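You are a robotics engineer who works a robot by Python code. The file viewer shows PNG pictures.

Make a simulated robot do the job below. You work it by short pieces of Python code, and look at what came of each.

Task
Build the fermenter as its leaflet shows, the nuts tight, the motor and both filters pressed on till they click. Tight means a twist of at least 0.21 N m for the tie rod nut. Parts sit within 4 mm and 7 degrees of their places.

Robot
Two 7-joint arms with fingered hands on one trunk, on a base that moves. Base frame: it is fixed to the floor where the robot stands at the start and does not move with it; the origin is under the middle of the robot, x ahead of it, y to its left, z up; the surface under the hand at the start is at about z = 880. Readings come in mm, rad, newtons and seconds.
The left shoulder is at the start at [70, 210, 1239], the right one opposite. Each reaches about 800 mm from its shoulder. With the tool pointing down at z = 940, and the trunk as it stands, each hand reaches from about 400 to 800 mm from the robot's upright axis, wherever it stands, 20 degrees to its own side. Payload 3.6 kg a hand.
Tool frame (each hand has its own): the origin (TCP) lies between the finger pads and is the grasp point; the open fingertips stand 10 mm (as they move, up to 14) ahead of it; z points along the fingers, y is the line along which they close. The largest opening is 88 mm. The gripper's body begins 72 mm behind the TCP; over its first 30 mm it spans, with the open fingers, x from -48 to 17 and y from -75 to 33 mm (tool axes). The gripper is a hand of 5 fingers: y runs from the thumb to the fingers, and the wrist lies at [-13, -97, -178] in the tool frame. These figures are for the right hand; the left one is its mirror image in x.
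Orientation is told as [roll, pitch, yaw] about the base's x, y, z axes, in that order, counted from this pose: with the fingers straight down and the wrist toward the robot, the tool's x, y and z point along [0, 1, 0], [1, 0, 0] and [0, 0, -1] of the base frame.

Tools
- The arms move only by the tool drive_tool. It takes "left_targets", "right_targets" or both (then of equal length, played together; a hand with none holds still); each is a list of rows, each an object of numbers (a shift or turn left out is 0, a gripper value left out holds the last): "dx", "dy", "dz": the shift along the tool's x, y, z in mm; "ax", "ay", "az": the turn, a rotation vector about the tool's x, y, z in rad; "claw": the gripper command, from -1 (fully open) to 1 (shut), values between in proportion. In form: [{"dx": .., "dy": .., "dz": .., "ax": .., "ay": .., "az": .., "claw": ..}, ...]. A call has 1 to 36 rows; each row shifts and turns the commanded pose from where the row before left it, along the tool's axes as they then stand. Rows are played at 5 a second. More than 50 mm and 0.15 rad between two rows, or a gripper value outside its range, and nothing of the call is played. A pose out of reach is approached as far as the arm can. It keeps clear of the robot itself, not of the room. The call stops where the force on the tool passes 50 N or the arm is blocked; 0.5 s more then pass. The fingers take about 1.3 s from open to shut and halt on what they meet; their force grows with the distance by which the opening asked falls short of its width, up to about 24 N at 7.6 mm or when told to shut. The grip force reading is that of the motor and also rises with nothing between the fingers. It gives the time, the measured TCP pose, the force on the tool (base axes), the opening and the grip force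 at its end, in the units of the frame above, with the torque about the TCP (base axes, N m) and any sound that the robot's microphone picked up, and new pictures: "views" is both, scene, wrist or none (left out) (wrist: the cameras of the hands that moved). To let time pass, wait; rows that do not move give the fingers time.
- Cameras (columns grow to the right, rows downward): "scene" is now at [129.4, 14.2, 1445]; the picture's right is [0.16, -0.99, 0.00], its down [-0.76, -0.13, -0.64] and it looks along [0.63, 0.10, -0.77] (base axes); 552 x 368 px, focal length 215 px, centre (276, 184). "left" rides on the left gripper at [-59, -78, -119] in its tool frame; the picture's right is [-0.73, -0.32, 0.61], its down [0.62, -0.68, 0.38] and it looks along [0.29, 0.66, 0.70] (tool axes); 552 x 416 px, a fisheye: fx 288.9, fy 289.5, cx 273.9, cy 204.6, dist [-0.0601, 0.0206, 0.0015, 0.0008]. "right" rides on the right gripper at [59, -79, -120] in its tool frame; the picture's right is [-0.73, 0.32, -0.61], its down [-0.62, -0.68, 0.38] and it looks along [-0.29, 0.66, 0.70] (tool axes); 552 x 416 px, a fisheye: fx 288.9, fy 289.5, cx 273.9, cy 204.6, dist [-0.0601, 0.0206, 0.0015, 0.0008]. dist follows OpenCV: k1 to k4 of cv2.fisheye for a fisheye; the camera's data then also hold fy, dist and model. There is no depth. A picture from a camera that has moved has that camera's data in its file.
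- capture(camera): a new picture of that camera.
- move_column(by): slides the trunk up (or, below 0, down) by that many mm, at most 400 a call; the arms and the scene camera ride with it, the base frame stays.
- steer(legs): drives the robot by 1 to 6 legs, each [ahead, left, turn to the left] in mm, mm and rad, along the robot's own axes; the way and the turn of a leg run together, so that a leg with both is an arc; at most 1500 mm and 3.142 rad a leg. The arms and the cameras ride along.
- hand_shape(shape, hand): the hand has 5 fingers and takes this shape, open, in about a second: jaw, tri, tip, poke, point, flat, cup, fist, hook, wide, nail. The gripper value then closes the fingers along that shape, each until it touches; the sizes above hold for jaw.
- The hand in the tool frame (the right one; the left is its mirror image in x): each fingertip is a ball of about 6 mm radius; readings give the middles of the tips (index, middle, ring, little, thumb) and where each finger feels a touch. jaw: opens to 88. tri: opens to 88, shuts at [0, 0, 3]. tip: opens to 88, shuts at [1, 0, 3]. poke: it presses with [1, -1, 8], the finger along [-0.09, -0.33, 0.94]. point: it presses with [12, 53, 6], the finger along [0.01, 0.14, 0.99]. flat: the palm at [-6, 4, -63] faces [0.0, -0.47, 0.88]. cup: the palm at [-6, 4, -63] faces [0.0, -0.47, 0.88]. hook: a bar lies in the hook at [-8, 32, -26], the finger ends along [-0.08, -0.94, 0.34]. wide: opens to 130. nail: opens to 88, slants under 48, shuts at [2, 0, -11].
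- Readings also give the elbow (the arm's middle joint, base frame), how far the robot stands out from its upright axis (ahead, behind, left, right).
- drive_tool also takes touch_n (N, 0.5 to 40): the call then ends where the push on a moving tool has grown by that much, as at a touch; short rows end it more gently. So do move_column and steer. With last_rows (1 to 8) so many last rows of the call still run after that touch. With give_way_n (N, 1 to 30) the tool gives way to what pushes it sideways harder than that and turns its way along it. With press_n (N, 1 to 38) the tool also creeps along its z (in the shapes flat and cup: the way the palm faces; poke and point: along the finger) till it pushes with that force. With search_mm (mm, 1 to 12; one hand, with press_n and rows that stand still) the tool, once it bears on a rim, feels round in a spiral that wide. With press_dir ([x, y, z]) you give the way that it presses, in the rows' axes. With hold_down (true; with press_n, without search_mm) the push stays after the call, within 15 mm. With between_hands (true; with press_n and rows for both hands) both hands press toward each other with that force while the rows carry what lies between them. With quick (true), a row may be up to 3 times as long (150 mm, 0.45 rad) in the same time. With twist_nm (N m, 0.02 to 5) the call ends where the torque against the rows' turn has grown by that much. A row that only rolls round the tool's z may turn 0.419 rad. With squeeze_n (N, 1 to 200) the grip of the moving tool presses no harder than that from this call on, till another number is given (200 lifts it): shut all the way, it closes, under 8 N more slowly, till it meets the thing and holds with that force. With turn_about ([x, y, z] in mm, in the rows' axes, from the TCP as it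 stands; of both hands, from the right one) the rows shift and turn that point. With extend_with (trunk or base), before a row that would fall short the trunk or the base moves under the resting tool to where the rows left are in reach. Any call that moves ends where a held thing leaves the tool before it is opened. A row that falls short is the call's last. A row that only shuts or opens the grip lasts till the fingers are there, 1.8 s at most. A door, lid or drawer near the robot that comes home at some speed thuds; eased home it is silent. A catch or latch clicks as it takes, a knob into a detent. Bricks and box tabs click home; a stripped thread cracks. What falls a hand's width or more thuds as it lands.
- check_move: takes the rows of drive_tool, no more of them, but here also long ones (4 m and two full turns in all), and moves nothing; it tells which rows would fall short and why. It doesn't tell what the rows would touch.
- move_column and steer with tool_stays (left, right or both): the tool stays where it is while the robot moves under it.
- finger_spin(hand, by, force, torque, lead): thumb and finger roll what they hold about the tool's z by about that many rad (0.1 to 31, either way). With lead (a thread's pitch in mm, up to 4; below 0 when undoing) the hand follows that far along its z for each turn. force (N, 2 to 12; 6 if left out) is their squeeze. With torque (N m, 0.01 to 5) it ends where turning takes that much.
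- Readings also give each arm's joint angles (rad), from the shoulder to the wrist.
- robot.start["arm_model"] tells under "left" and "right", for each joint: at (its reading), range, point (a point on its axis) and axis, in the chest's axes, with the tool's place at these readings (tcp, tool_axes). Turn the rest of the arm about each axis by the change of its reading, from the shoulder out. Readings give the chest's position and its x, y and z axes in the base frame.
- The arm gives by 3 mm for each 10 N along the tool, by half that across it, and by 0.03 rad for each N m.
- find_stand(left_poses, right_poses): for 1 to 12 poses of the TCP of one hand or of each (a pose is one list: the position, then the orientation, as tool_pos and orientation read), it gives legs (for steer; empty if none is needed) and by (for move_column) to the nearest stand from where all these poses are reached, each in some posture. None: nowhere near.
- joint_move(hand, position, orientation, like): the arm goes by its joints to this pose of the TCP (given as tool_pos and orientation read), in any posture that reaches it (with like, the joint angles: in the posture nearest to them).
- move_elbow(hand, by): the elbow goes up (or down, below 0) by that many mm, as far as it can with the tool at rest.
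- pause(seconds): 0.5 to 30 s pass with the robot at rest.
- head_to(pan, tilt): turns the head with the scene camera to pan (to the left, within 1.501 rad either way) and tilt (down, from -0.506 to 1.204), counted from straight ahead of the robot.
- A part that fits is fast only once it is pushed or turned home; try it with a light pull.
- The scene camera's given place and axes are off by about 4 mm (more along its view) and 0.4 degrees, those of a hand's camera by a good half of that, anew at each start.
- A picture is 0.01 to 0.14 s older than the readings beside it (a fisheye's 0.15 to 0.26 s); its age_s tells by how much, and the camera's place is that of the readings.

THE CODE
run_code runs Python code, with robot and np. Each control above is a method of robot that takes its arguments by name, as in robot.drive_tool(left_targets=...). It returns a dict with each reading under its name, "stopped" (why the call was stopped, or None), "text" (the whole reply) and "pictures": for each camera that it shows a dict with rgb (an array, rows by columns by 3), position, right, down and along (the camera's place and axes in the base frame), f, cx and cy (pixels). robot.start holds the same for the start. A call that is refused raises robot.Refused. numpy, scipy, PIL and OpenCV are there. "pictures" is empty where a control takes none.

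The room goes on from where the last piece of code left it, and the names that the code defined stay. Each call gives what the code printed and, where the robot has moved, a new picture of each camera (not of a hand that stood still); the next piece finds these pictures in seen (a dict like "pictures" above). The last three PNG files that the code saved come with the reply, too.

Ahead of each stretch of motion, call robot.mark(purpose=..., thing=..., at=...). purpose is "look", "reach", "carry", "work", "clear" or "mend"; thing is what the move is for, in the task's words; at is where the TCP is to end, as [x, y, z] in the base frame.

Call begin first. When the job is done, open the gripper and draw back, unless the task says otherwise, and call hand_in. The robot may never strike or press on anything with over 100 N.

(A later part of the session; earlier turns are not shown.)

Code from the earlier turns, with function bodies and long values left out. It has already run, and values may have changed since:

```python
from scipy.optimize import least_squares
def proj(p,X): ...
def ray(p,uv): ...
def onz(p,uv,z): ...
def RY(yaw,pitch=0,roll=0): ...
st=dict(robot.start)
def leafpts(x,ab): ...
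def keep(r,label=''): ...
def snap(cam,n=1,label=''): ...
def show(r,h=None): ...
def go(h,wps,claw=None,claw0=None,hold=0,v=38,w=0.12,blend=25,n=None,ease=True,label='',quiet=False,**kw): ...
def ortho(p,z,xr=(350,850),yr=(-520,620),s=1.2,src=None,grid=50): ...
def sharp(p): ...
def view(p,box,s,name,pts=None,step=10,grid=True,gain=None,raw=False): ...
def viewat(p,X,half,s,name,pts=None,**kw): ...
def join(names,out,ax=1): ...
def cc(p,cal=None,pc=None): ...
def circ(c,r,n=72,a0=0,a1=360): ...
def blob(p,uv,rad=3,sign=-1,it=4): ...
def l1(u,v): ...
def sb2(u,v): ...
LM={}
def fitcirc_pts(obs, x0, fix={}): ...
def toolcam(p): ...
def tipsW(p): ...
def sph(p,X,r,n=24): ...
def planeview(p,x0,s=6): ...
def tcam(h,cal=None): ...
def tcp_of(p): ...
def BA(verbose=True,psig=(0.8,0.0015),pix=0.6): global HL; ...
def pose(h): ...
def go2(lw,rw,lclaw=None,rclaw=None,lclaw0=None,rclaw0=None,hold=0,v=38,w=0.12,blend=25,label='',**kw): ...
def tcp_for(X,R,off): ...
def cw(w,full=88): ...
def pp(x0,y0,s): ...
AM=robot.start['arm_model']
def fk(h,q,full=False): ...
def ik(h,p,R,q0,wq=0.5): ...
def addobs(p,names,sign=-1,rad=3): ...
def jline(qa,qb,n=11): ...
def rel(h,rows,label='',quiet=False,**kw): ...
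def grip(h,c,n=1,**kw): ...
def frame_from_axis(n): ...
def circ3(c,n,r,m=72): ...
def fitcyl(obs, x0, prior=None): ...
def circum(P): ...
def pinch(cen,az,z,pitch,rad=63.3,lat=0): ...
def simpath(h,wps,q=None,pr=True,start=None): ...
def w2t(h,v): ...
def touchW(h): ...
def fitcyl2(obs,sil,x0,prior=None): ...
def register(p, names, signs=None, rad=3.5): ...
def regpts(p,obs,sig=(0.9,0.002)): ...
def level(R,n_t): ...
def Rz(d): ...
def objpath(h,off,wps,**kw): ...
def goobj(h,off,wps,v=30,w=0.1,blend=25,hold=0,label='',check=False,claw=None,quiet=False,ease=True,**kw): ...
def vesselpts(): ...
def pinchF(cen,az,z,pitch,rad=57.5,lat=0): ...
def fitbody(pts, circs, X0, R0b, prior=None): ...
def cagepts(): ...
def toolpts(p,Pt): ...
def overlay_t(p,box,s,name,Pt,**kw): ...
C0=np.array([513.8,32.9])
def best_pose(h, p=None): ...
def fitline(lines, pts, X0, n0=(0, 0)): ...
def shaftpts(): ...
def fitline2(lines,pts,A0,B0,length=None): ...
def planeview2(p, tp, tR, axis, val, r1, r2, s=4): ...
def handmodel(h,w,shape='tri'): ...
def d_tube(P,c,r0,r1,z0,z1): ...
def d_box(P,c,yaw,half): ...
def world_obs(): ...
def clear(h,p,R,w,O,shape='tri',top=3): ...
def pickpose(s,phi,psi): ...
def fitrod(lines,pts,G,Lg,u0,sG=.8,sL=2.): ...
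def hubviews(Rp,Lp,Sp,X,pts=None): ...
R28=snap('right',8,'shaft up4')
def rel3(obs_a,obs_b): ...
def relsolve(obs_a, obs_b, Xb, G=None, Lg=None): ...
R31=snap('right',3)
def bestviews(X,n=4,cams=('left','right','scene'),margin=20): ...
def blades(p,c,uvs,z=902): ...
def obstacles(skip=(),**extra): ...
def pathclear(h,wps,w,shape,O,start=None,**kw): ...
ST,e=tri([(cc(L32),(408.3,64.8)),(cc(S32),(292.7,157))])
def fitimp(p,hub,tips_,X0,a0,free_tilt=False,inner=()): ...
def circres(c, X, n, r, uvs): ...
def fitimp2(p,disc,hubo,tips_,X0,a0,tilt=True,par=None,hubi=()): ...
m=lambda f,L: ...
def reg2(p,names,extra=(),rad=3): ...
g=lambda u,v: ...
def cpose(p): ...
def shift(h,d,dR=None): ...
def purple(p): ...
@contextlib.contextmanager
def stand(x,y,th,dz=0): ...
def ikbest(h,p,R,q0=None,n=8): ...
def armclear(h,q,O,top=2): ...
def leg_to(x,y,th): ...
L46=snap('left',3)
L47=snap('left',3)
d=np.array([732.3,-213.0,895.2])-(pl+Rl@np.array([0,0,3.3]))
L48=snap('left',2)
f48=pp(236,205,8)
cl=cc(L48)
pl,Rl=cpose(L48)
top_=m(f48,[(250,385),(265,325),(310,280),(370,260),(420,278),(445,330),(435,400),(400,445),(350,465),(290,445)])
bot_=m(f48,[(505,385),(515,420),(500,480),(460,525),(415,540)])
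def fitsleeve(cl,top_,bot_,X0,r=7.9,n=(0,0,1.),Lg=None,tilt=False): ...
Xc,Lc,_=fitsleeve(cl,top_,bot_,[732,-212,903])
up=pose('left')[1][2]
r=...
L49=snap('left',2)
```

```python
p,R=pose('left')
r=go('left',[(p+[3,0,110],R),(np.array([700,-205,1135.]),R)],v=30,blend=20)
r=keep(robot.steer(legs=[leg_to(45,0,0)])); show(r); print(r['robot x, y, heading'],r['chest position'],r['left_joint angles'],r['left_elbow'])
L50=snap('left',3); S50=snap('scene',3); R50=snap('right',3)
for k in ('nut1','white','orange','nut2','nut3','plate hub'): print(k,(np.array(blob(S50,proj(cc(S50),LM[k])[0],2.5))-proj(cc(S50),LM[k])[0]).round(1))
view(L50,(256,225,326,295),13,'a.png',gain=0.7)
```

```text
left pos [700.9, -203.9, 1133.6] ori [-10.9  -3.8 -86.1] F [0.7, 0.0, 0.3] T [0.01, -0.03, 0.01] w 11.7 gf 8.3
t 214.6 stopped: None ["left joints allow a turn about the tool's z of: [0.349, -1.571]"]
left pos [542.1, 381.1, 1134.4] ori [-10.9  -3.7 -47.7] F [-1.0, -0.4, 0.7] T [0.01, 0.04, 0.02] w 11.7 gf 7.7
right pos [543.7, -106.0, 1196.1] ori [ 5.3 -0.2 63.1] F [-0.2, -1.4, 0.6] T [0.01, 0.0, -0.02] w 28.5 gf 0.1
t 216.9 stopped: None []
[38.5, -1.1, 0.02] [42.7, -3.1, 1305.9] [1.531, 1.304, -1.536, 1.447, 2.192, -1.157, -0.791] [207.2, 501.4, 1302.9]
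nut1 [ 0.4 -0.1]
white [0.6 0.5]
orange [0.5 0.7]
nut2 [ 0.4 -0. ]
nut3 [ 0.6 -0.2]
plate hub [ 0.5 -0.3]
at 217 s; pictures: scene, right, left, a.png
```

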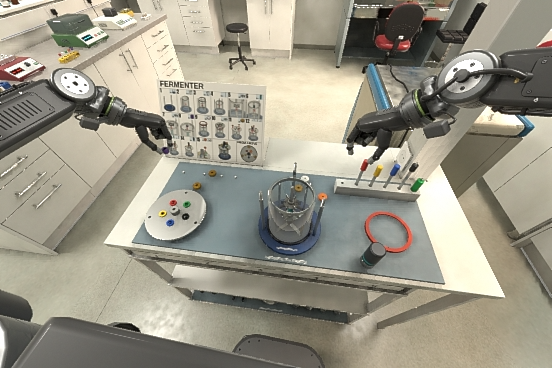

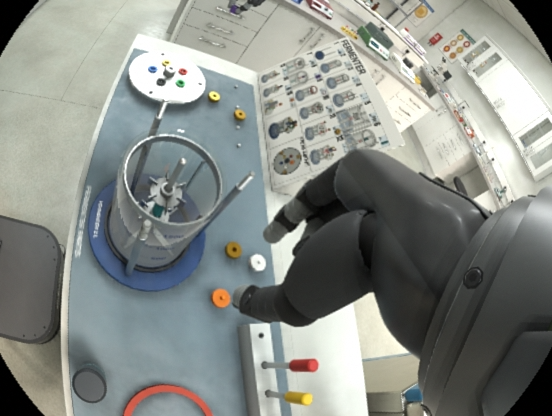

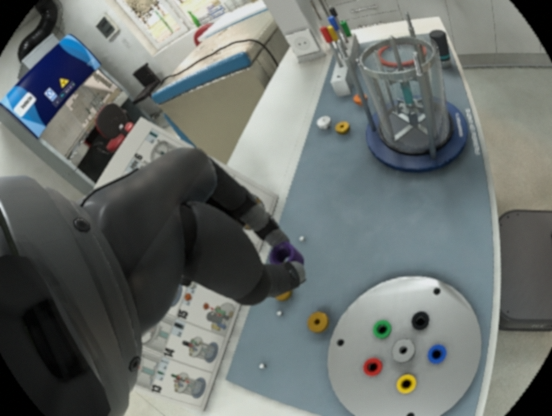

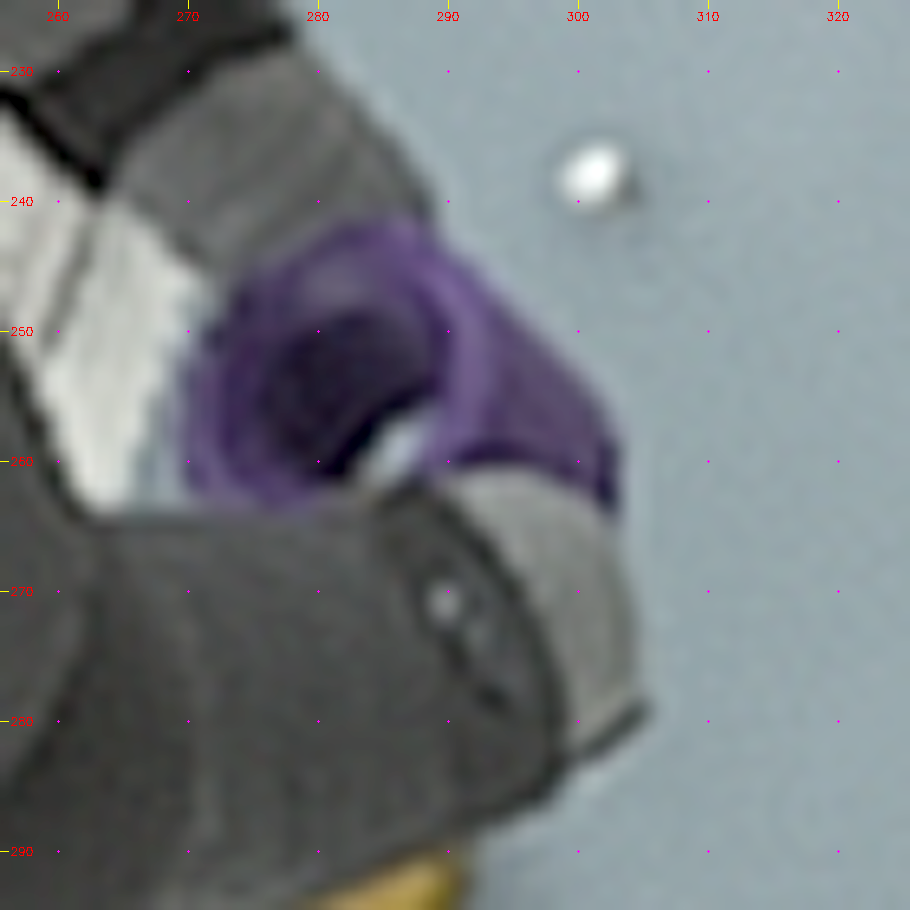

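```python
pl,Rl=cpose(L50); cl=cc(L50); d_=ray(cl,(281.5,254.3)); o_=Rl.T@(cl['position']-pl); dt=Rl.T@d_; t=(-1.3-o_[1])/dt[1]; CT_t=o_+t*dt; CN_t=Rl[2].copy(); CBo_t=CT_t-13*CN_t; print(CT_t,CBo_t)
reg2(R50,['nut1','nut3','nut2','plate hub'],[]); reg2(L50,['nut1','nut3','plate hub'],[])
viewat(R50,ST,25,14,'a1.png',np.array([ST,LM['rod far top']])); viewat(L50,ST,25,14,'a2.png',np.array([ST])); join(['a1.png','a2.png'],'b.png')
Rc3=Rz(8)@pose('left')[1]
pf=tcp_for(np.array([515.7,33.2,1088+8]),Rc3,CBo_t)+(pose('left')[0]-cpose(L50)[0]); print(pf)
wps=[(pf+[5,60,22],Rc3),(pf,Rc3)]; pathclear('left',wps,14,'tip',obstacles())
r=go('left',wps,v=32,blend=25,hold=1)
R51=snap('right',3); L51=snap('left',3); S51=snap('scene',3)
pl,Rl=cpose(L51); pts=np.array([ST,pl+Rl@CT_t,pl+Rl@CBo_t])
view(L51,(256,225,346,315),7,'a1.png',pts); viewat(R51,ST+[0,0,10],26,12,'a2.png',pts); viewat(S51,ST+[0,0,10],20,16,'a3.png',pts); join(['a1.png','a2.png','a3.png'],'a.png')
```

```text
[-1.42 -1.3  -2.02] [ 1.05 -2.15 10.71]
reg right [-0.08 -1.16  0.38] [ 0.16 -0.01 -0.04] res [ 0.1 -0.7 -0.1 -0.   0.1  0.1 -0.1  0.2]
reg left [-0.46  1.6  -1.18] [-0.07 -0.03  0.01] res [-0.1 -0.5  0.1  0.8 -0.1  0.1]
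[ 516.69   30.42 1107.63]
   shaft (13.2, 45, [517, 30, 1108], [0, -13, 2])
   rod left top (35.4, 36, [522, 91, 1127], [0, -13, 2])
   glass (52.4, 39, [520, 68, 1121], [0, -13, 2])
   ring (54.2, 40, [519, 61, 1119], [0, -13, 2])
   rod far top (55.1, 45, [517, 30, 1108], [23, 14, -33])
left pos [517.3, 32.5, 1106.5] ori [-10.9  -3.7 -39.7] F [-0.5, 0.4, -0.6] T [-0.05, 0.0, -0.02] w 11.7 gf 8.1
t 220.9 stopped: None ["left joints allow a turn about the tool's z of: [1.745, -2.618]"]
at 221 s; pictures: scene, left, b.png, a.png
```

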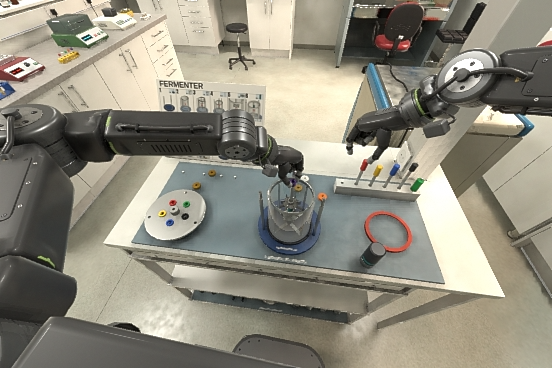

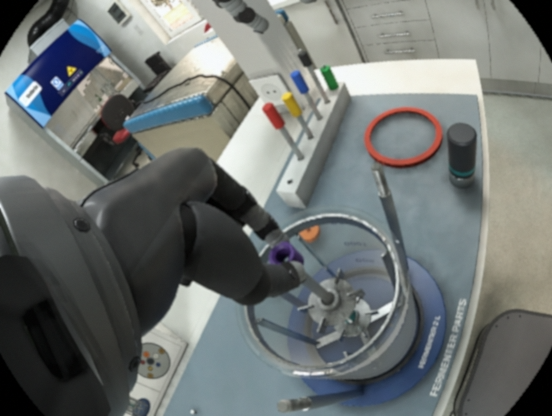

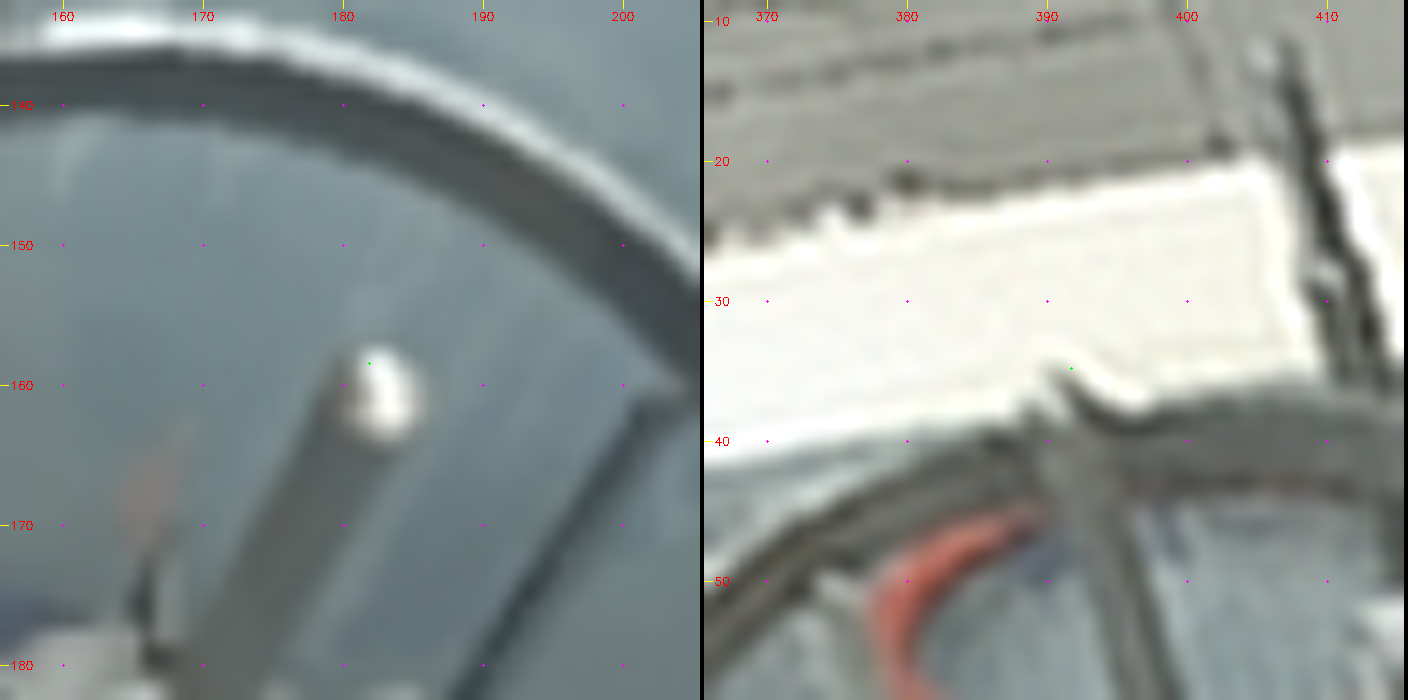

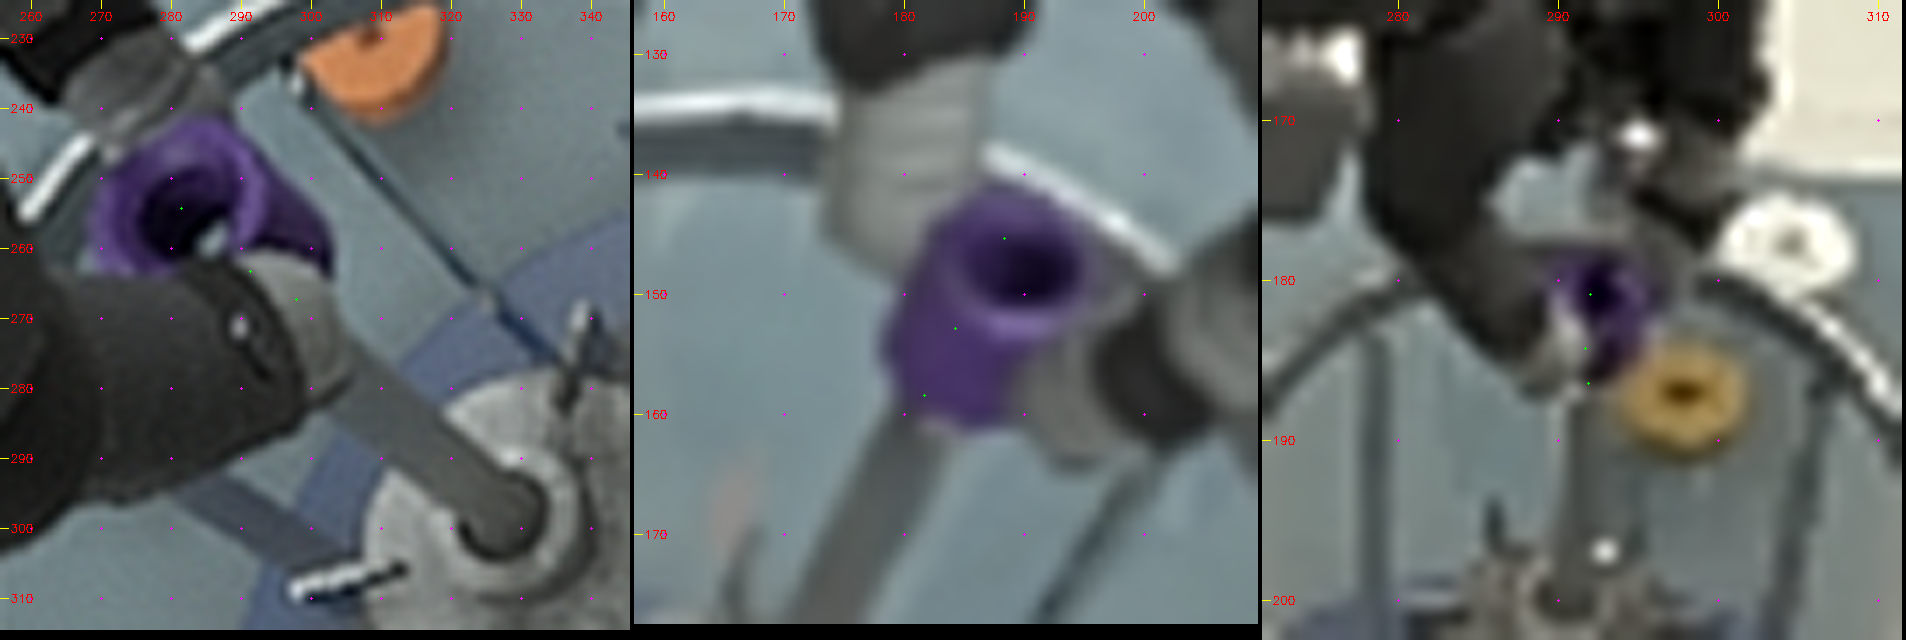

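```python
p,R=pose('left'); p3=p+[0,0.3,1042.5-p[2]]
print(clear('left',p3,R,28,obstacles(),'tip',4))
r=go('left',[(p3,R)],v=5,touch_n=3,ease=False)
R52=snap('right',2); L52=snap('left',2)
view(L52,(226,195,346,315),7,'a1.png'); viewat(R52,ST+[0,0,-30],60,7,'a2.png'); join(['a1.png','a2.png'],'a.png')
```

```text
[(3.1, 'shaft', [7, 3, -32]), (9.2, 'baffle319', [-5, 30, -6]), (12.6, 'glass', [36, 10, -42]), (12.8, 'ring', [36, 10, -42])]
left pos [515.3, 31.2, 1044.3] ori [-11.   -3.7 -39.7] F [0.0, 0.3, 0.2] T [-0.01, -0.01, 0.0] w 12.4 gf 8.3
t 224.0 stopped: None ["left joints allow a turn about the tool's z of: [0.175, -2.793]"]
at 224 s; pictures: scene, left, a.png
```

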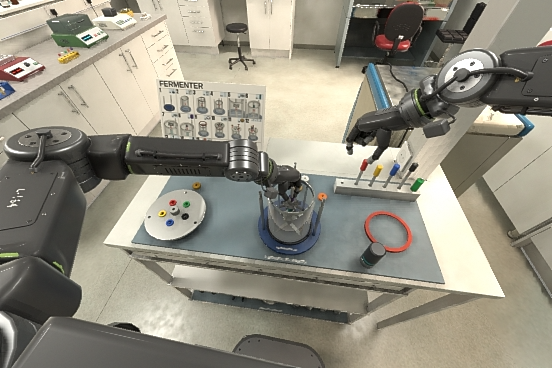

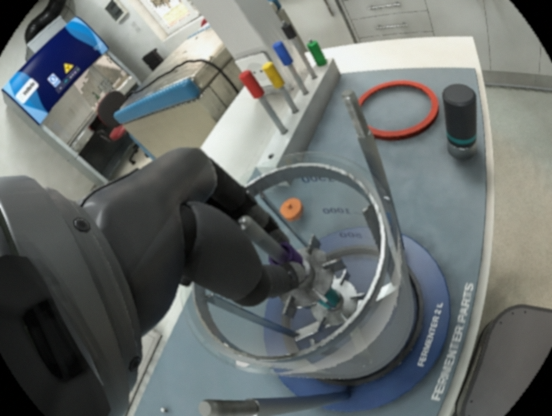

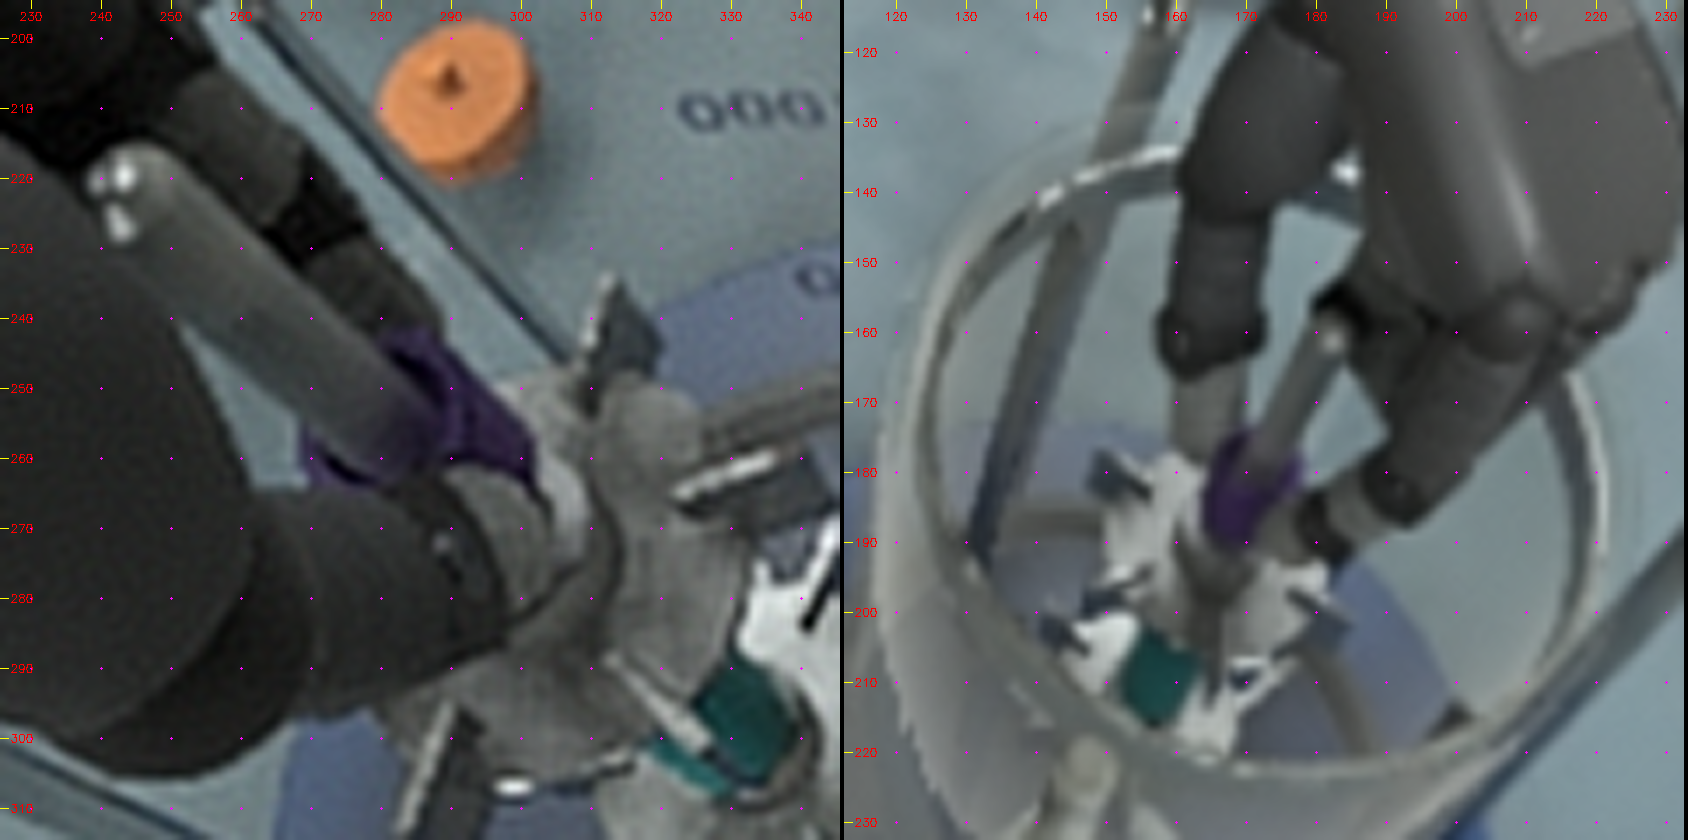

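```python
view(L48,(368,28,548,148),10,'a.png',gain=0.7)
LH=np.array([481.2,406.4,915]); print(bestviews(LH,12))
print(bestviews(np.array([560,-278,890]),12))
view(L50,(320,265,490,416),7,'b.png')
```

```text
[(np.float64(1.21), 134, 'left', 403, 351, True), (np.float64(1.24), 43, 'left', 200, 308, True), (np.float64(1.31), 44, 'left', 210, 302, True), (np.float64(1.33), 34, 'left', 235, 323, True), (np.float64(1.33), 37, 'left', 236, 324, True), (np.float64(1.34), 40, 'left', 222, 311, True), (np.float64(1.74), 101, 'right', 182, 71, True), (np.float64(1.75), 119, 'right', 195, 74, True), (np.float64(1.77), 2, 'left', 307, 287, False), (np.float64(1.77), 4, 'left', 306, 287, True), (np.float64(1.82), 69, 'right', 214, 64, True), (np.float64(1.87), 87, 'right', 243, 132, True)]
[(np.float64(0.86), 131, 'left', 449, 83, True), (np.float64(0.92), 129, 'left', 451, 115, True), (np.float64(0.99), 132, 'left', 456, 136, True), (np.float64(1.23), 127, 'left', 458, 186, True), (np.float64(1.4), 125, 'left', 460, 347, True), (np.float64(1.49), 10, 'right', 140, 378, True), (np.float64(1.49), 14, 'right', 140, 378, True), (np.float64(1.49), 18, 'right', 140, 379, True), (np.float64(1.49), 23, 'right', 140, 379, True), (np.float64(1.49), 26, 'right', 140, 378, True), (np.float64(1.49), 29, 'right', 140, 379, True), (np.float64(1.49), 32, 'right', 140, 379, True)]
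at 224 s; pictures: a.png, b.png
```

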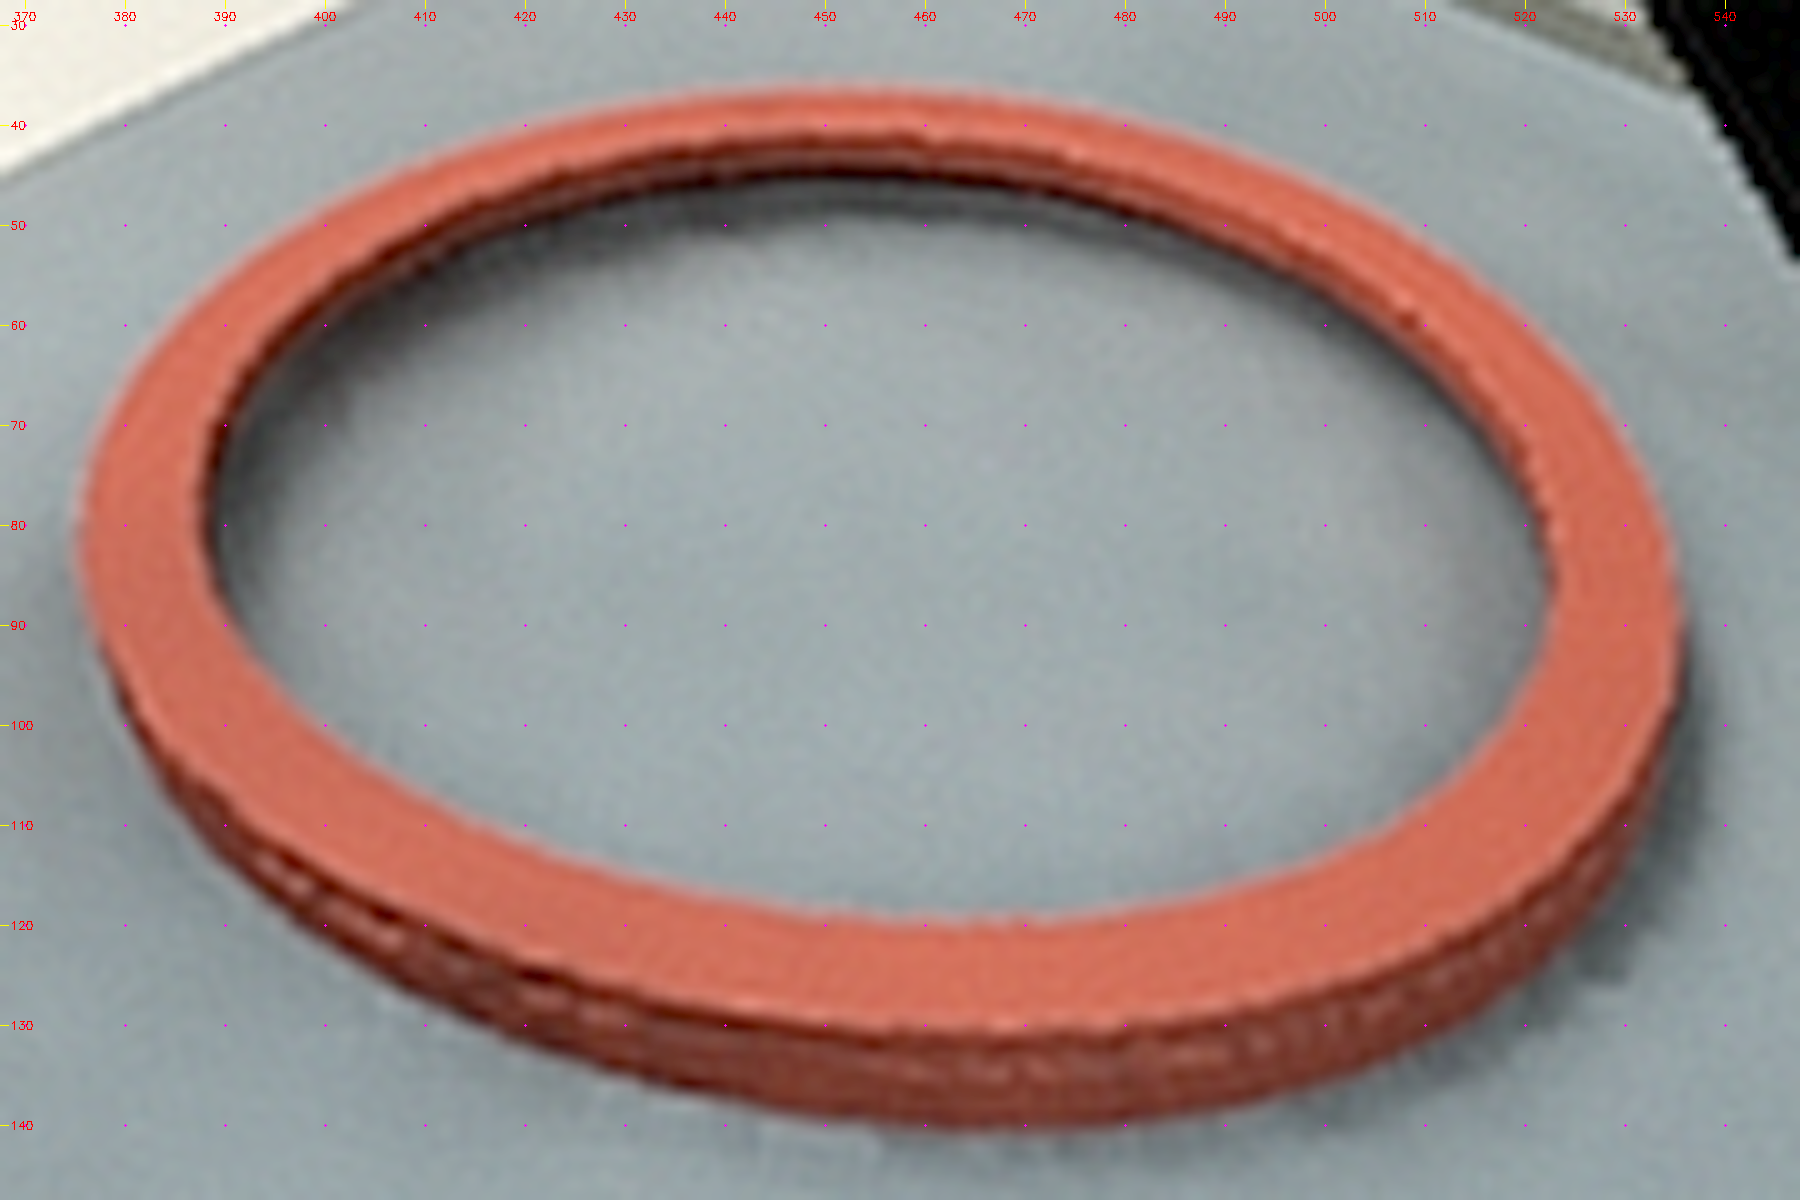

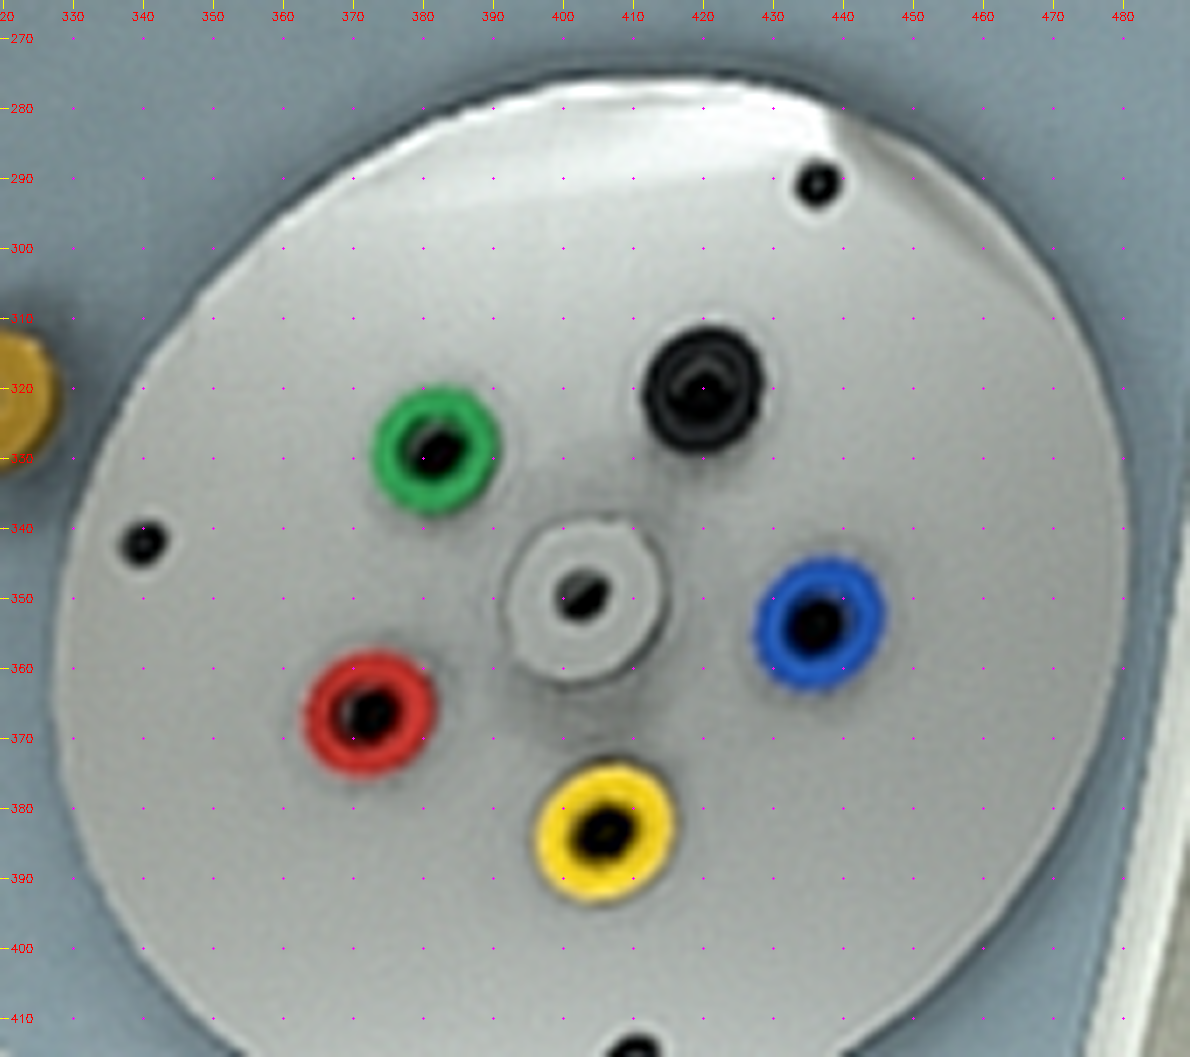

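```python
fa=pp(368,28,10); fb=lambda u,v:pp(400,125,7)(u-904,v)
go48=m(fa,[(78,540),(105,420),(200,290),(350,190),(550,120),(850,87),(1100,112),(1350,200),(1550,360),(1660,520),(1680,630),(1620,790),(1480,925),(1250,1005),(1000,1033),(750,1018),(520,965),(300,865),(150,730)])
gi48=m(fa,[(200,500),(235,385),(350,265),(550,175),(850,135),(1100,158),(1350,262),(1500,420),(1555,570),(1510,720),(1380,835),(1200,900),(1000,922),(750,905),(500,835),(300,700)])
gb48=m(fa,[(200,830),(350,960),(550,1055),(750,1112),(1000,1135),(1250,1112),(1480,1020),(1620,880)])
gib48=m(fa,[(400,280),(600,205),(850,180),(1100,203),(1300,280)])
go46=m(fb,[(975,420),(1010,270),(1130,150),(1350,84),(1560,140),(1690,270),(1733,420),(1690,590),(1560,712),(1370,757),(1180,715),(1030,580)])
gi46=m(fb,[(1036,410),(1075,275),(1180,170),(1350,124),(1530,175),(1640,290),(1672,420),(1630,565),(1510,665),(1360,693),(1200,655),(1075,540)])
ez=np.array([0,0,1.]); c48,c46=cc(L48),cc(L46)
def f(x):
    X=x[:3]; X2=X+[x[7],x[8],0]
    return np.r_[circres(c48,X2,ez,x[3],go48),circres(c48,X2,ez,x[4],gi48),circres(c48,X2-ez*x[5],ez,x[3],gb48),circres(c48,X2-ez*x[6],ez,x[4],gib48),circres(c46,X,ez,x[3],go46),circres(c46,X,ez,x[4],gi46),x[7:9]/1.,(X[2]-x[5]-886.5)*2]
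s=least_squares(f,[560,-278,895,69,58,9,4,0,0]); print(s.x.round(1),s.fun.std()); GK=s.x[:3].copy()
c50=cc(L50); fc=pp(320,265,7)
for k,uv,z in [('green',(436,450),916),('black',(703,390),916),('blue',(820,623),916),('yellow',(605,830),916),('red',(370,713),916),('hub',(585,598),929),('hfar',(144,543),909),('hright',(818,185),909)]:
    X=onz(c50,fc(*uv),z); d=X-LM['plate hub']; print(k,X.round(1),np.hypot(*d[:2]).round(1),np.degrees(np.arctan2(d[1],d[0])).round(1))
print('port R',np.linalg.norm(onz(c50,fc(373,450),916)-onz(c50,fc(498,450),916))/2,'hole',np.linalg.norm(onz(c50,fc(400,450),916)-onz(c50,fc(470,450),916))/2,'hubR',np.linalg.norm(onz(c50,fc(505,598),929)-onz(c50,fc(665,598),929))/2,'rodhole',np.linalg.norm(onz(c50,fc(121,543),909)-onz(c50,fc(168,543),909))/2)
viewat(R31,LH,45,9,'a1.png'); viewat(R28,LH,45,9,'a2.png'); join(['a1.png','a2.png'],'a.png')
```

```text
[ 550.1 -278.   896.6   70.9   60.1    9.5    4.6    0.6   -1.5] 0.6891491830742897
green [515.8 383.8 916. ] 41.2 -33.2
black [471.5 366.5 916. ] 41.0 -103.7
blue [441.1 403.2 916. ] 40.3 -175.5
yellow [467.1 443.1 916. ] 39.3 111.0
red [513.  431.2 916. ] 40.3 38.0
hub [481.5 405.7 929. ] 0.7 -67.3
hfar [564.5 410.3 909. ] 83.3 2.7
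hright [458.3 326.4 909. ] 83.3 -106.0
port R 11.150995596463035 hole 6.243522223260398 hubR 13.35789691715003 rodhole 4.423443789509953
at 224 s; pictures: a.png
```

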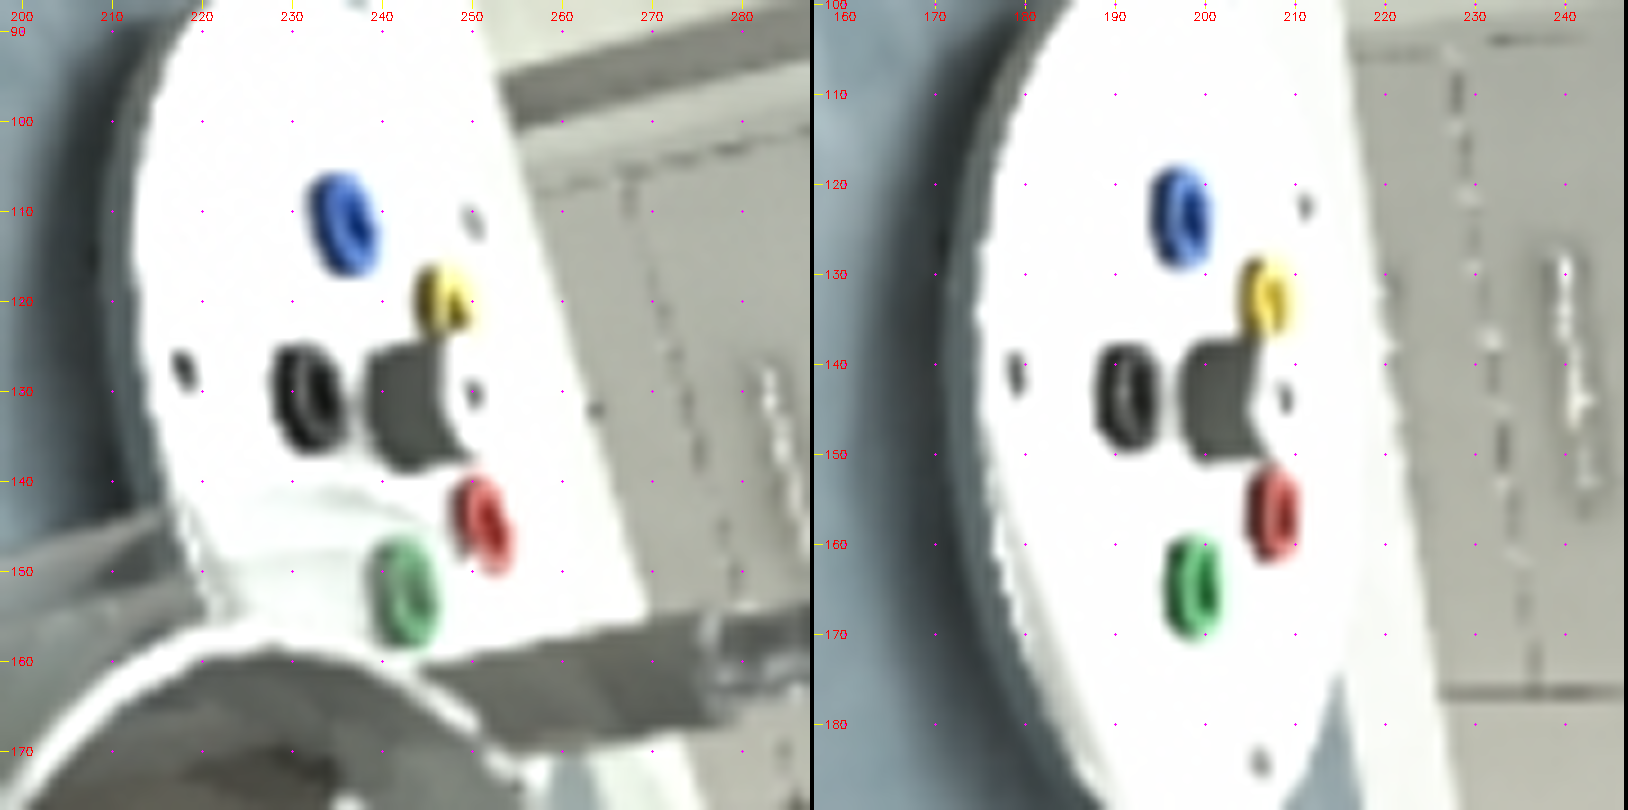

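```python
def qinfo(h,p,R,q0=None):
    q,e,ea=ikbest(h,p,R,q0); lim=np.array(AM[h]['range']); mg=np.minimum(q-lim[:,0],lim[:,1]-q); return q,f'{q.round(2)} err {e:.1f} margin {mg.min():.2f} j{mg.argmin()+1}'
for yaw in (60,80,100):
    a=np.radians(yaw+180); g_=GK+[65*np.cos(a),65*np.sin(a),1]; print('pick',yaw,g_.round(),qinfo('right',g_,RY(yaw))[1])
for yaw in (20,35,45,100,110,120):
    a=np.radians(yaw+180); g_=np.r_[C0+65*np.array([np.cos(a),np.sin(a)]),1067]; print('place',yaw,g_.round(),qinfo('right',g_,RY(yaw))[1],clear('right',g_,RY(yaw),24,{k:v for k,v in obstacles().items() if k.startswith('rod')},'tri',1))
for yaw in (-15,-33,-50):
    print('lid',yaw,qinfo('left',np.array([481,406,924.]),RY(yaw))[1],qinfo('left',np.array([514,33,1135.]),RY(yaw))[1])
```

```text
pick 60 [ 518. -334.  898.] [ 1.49  1.12 -2.25  1.48 -0.57  0.47  1.67] err 0.0 margin 0.31 j3
pick 80 [ 539. -342.  898.] [ 1.43  0.97 -2.19  1.18 -0.46  0.83  1.31] err 0.0 margin 0.38 j3
pick 100 [ 561. -342.  898.] [ 1.35  0.76 -2.15  0.8  -0.45  1.19  1.02] err 0.0 margin 0.22 j6
place 20 [ 453.   11. 1067.] [ 2.42 -0.17 -2.57  2.24  0.66 -0.57  2.57] err 0.0 margin 0.00 j3 [(22.7, 'rod right top', [-36, 10, -42])]
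place 35 [ 461.   -4. 1067.] [ 2.21  0.26 -2.57  1.98 -0.51  0.05  3.  ] err 26.4 margin 0.00 j3 [(12.9, 'rod right top', [-36, 10, -42])]
place 45 [ 468.  -13. 1067.] [ 2.21  0.3  -2.57  1.98 -0.68  0.09  3.  ] err 19.6 margin 0.00 j3 [(9.6, 'rod right top', [-22, -5, -37])]
place 100 [ 525.  -31. 1067.] [ 1.85  0.51 -2.16  1.63 -0.67  0.72  2.  ] err 0.0 margin 0.40 j3 [(23.6, 'rod right top', [5, -29, -43])]
place 110 [ 536.  -28. 1067.] [ 1.8   0.45 -2.11  1.48 -0.62  0.89  1.79] err 0.0 margin 0.45 j3 [(37.3, 'rod right top', [5, -29, -43])]
place 120 [ 546.  -23. 1067.] [ 1.75  0.37 -2.08  1.33 -0.58  1.06  1.61] err 0.0 margin 0.35 j6 [(31.0, 'rod far top', [-36, 10, -42])]
lid -15 [ 1.29  1.43 -1.94  1.78  1.09 -0.32  0.38] err 0.0 margin 0.62 j3 [ 1.68  0.58 -1.67  2.11  1.   -1.31  1.35] err 0.0 margin 0.11 j6
lid -33 [ 1.05  1.41 -1.65  1.65  1.89 -0.41 -0.68] err 0.0 margin 0.86 j4 [ 1.69  0.66 -1.67  2.09  1.11 -1.09  0.97] err 0.0 margin 0.33 j6
lid -50 [ 0.91  1.35 -1.44  1.52  2.15 -0.65 -1.18] err 0.0 margin 0.72 j5 [ 1.67  0.7  -1.66  2.02  1.31 -0.93  0.54] err 0.0 margin 0.48 j6
at 224 s; pictures: none, as the robot has not moved
```

```python
p,R=pose('left')
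robot.mark(purpose='clear',thing='purple collar',at=(p+[0,0,75]).tolist())
r=rel('left',[dict(claw=cw(28))])
Rg=RY(85); a=np.radians(265); gg=GK+[65.3*np.cos(a),65.3*np.sin(a),0.5]
Rlid=RY(-45); gl=np.array([481.3,406.2,924.])
lw=[(p+[0,0,80],R),(np.array([505,150,1135.]),RY(-42,-2,-6)),(np.array([484,380,1040.]),Rlid),(gl+[0,0,50],Rlid)]
pr,Rr=pose('right')
rw=[(pr+[0,-60,-20],RY(68,0,4)),(gg+[0,10,120],Rg),(gg+[0,0,40],Rg)]
O=obstacles(); pathclear('left',lw,28,'tip',O,blend=18); pathclear('right',rw,28,'tip',O)
robot.mark(purpose='reach',thing='gasket and lid',at=gg.tolist())
r=go2(lw,rw,v=34,blend=18)
r=keep(robot.hand_shape(shape='tri',hand='right')); r=keep(robot.hand_shape(shape='tri',hand='left')); show(r)
R53=snap('right',3); L53=snap('left',3); S53=snap('scene',3)
viewat(S53,ST+[0,0,-40],40,12,'a.png')
```

```text
left pos [515.1, 31.1, 1044.4] ori [-10.9  -3.7 -39.7] F [-0.4, 0.2, -0.6] T [0.01, 0.02, 0.02] w 27.4 gf 0.1
t 225.4 stopped: None ["left joints allow a turn about the tool's z of: [0.175, -2.793]"]
   shaft (0.3, 0, [515, 31, 1048], [7, 3, -32])
   baffle319 (11.5, 0, [515, 31, 1048], [-5, 30, -6])
   ring (16.4, 0, [515, 31, 1048], [-5, 33, -15])
   baffle139 (16.8, 0, [515, 31, 1048], [-2, -27, -12])
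   glass (23.4, 2, [515, 31, 1063], [-5, 30, -6])
   mat (43.1, 48, [544, -343, 937], [0, -20, 2])
   black (98.5, 41, [544, -337, 985], [-36, 20, -70])
   rack (105.2, 48, [544, -343, 937], [-36, 10, -42])
   blue (107.4, 42, [544, -338, 977], [-36, 20, -70])
   motor (108.7, 44, [544, -340, 961], [6, 38, -28])
left pos [481.1, 406.7, 971.6] ori [ -0.2  -0.1 -44.9] F [0.8, -0.3, -0.5] T [-0.02, -0.02, 0.03] w 28.1 gf 0.1
right pos [544.2, -343.4, 938.0] ori [ 0.1  0.1 84.7] F [0.1, -0.1, 0.0] T [0.03, -0.01, -0.02] w 28.5 gf 0.1
t 229.9 stopped: None ["left joints allow a turn about the tool's z of: [1.396, -0.175]", "right joints allow a turn about the tool's z of: [0.873, -0.698]"]
left pos [481.2, 406.6, 972.0] ori [ -0.2  -0.1 -44.9] F [-0.4, 0.3, -0.3] T [0.03, 0.01, -0.05] w 80.0 gf 0.2
right pos [544.2, -343.5, 938.0] ori [ 0.1  0.1 84.7] F [-0.6, -0.6, 0.4] T [-0.02, 0.01, 0.02] w 81.1 gf 0.0
t 231.9 stopped: None []
at 235 s; pictures: scene, right, left, a.png
```

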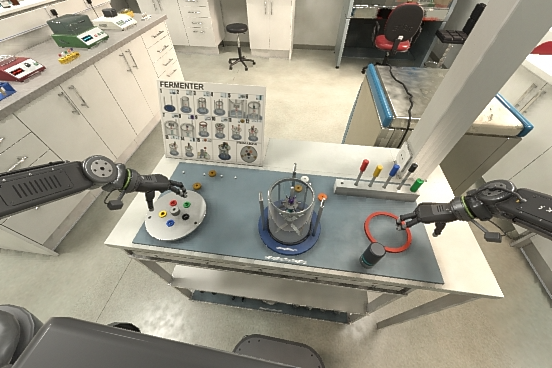

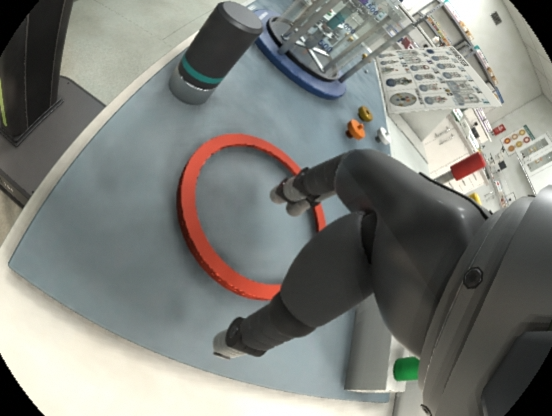

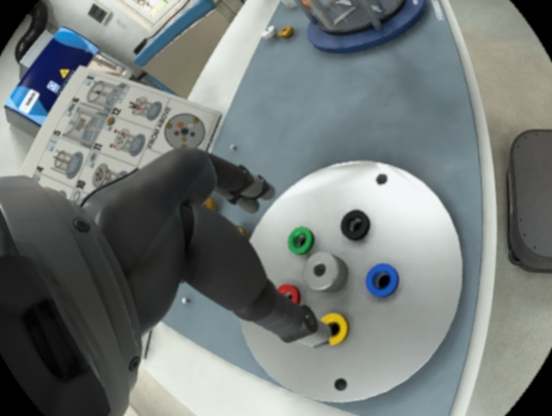

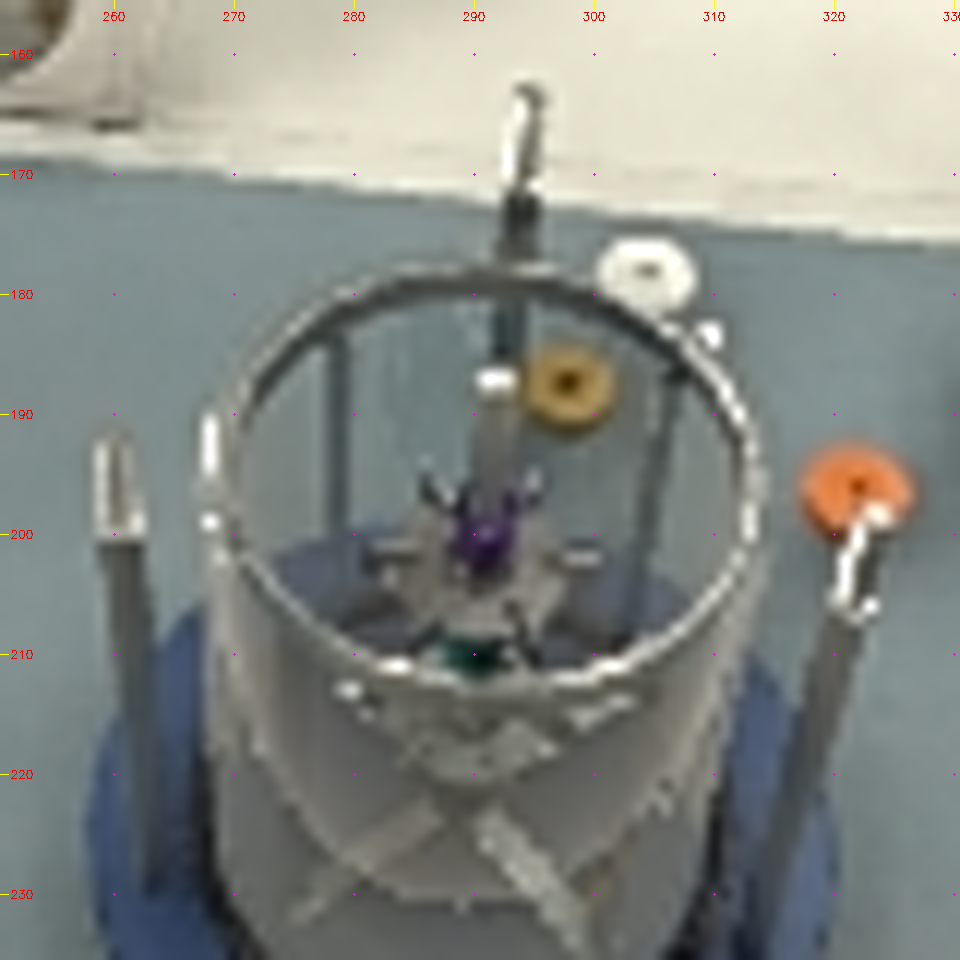

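```python
from skimage import measure as _ms
```

```text
Traceback (most recent call last):
  File "code151", line 1, in <module>
    from skimage import measure as _ms
ModuleNotFoundError: No module named 'skimage'
at 235 s; pictures: none, as the robot has not moved
```

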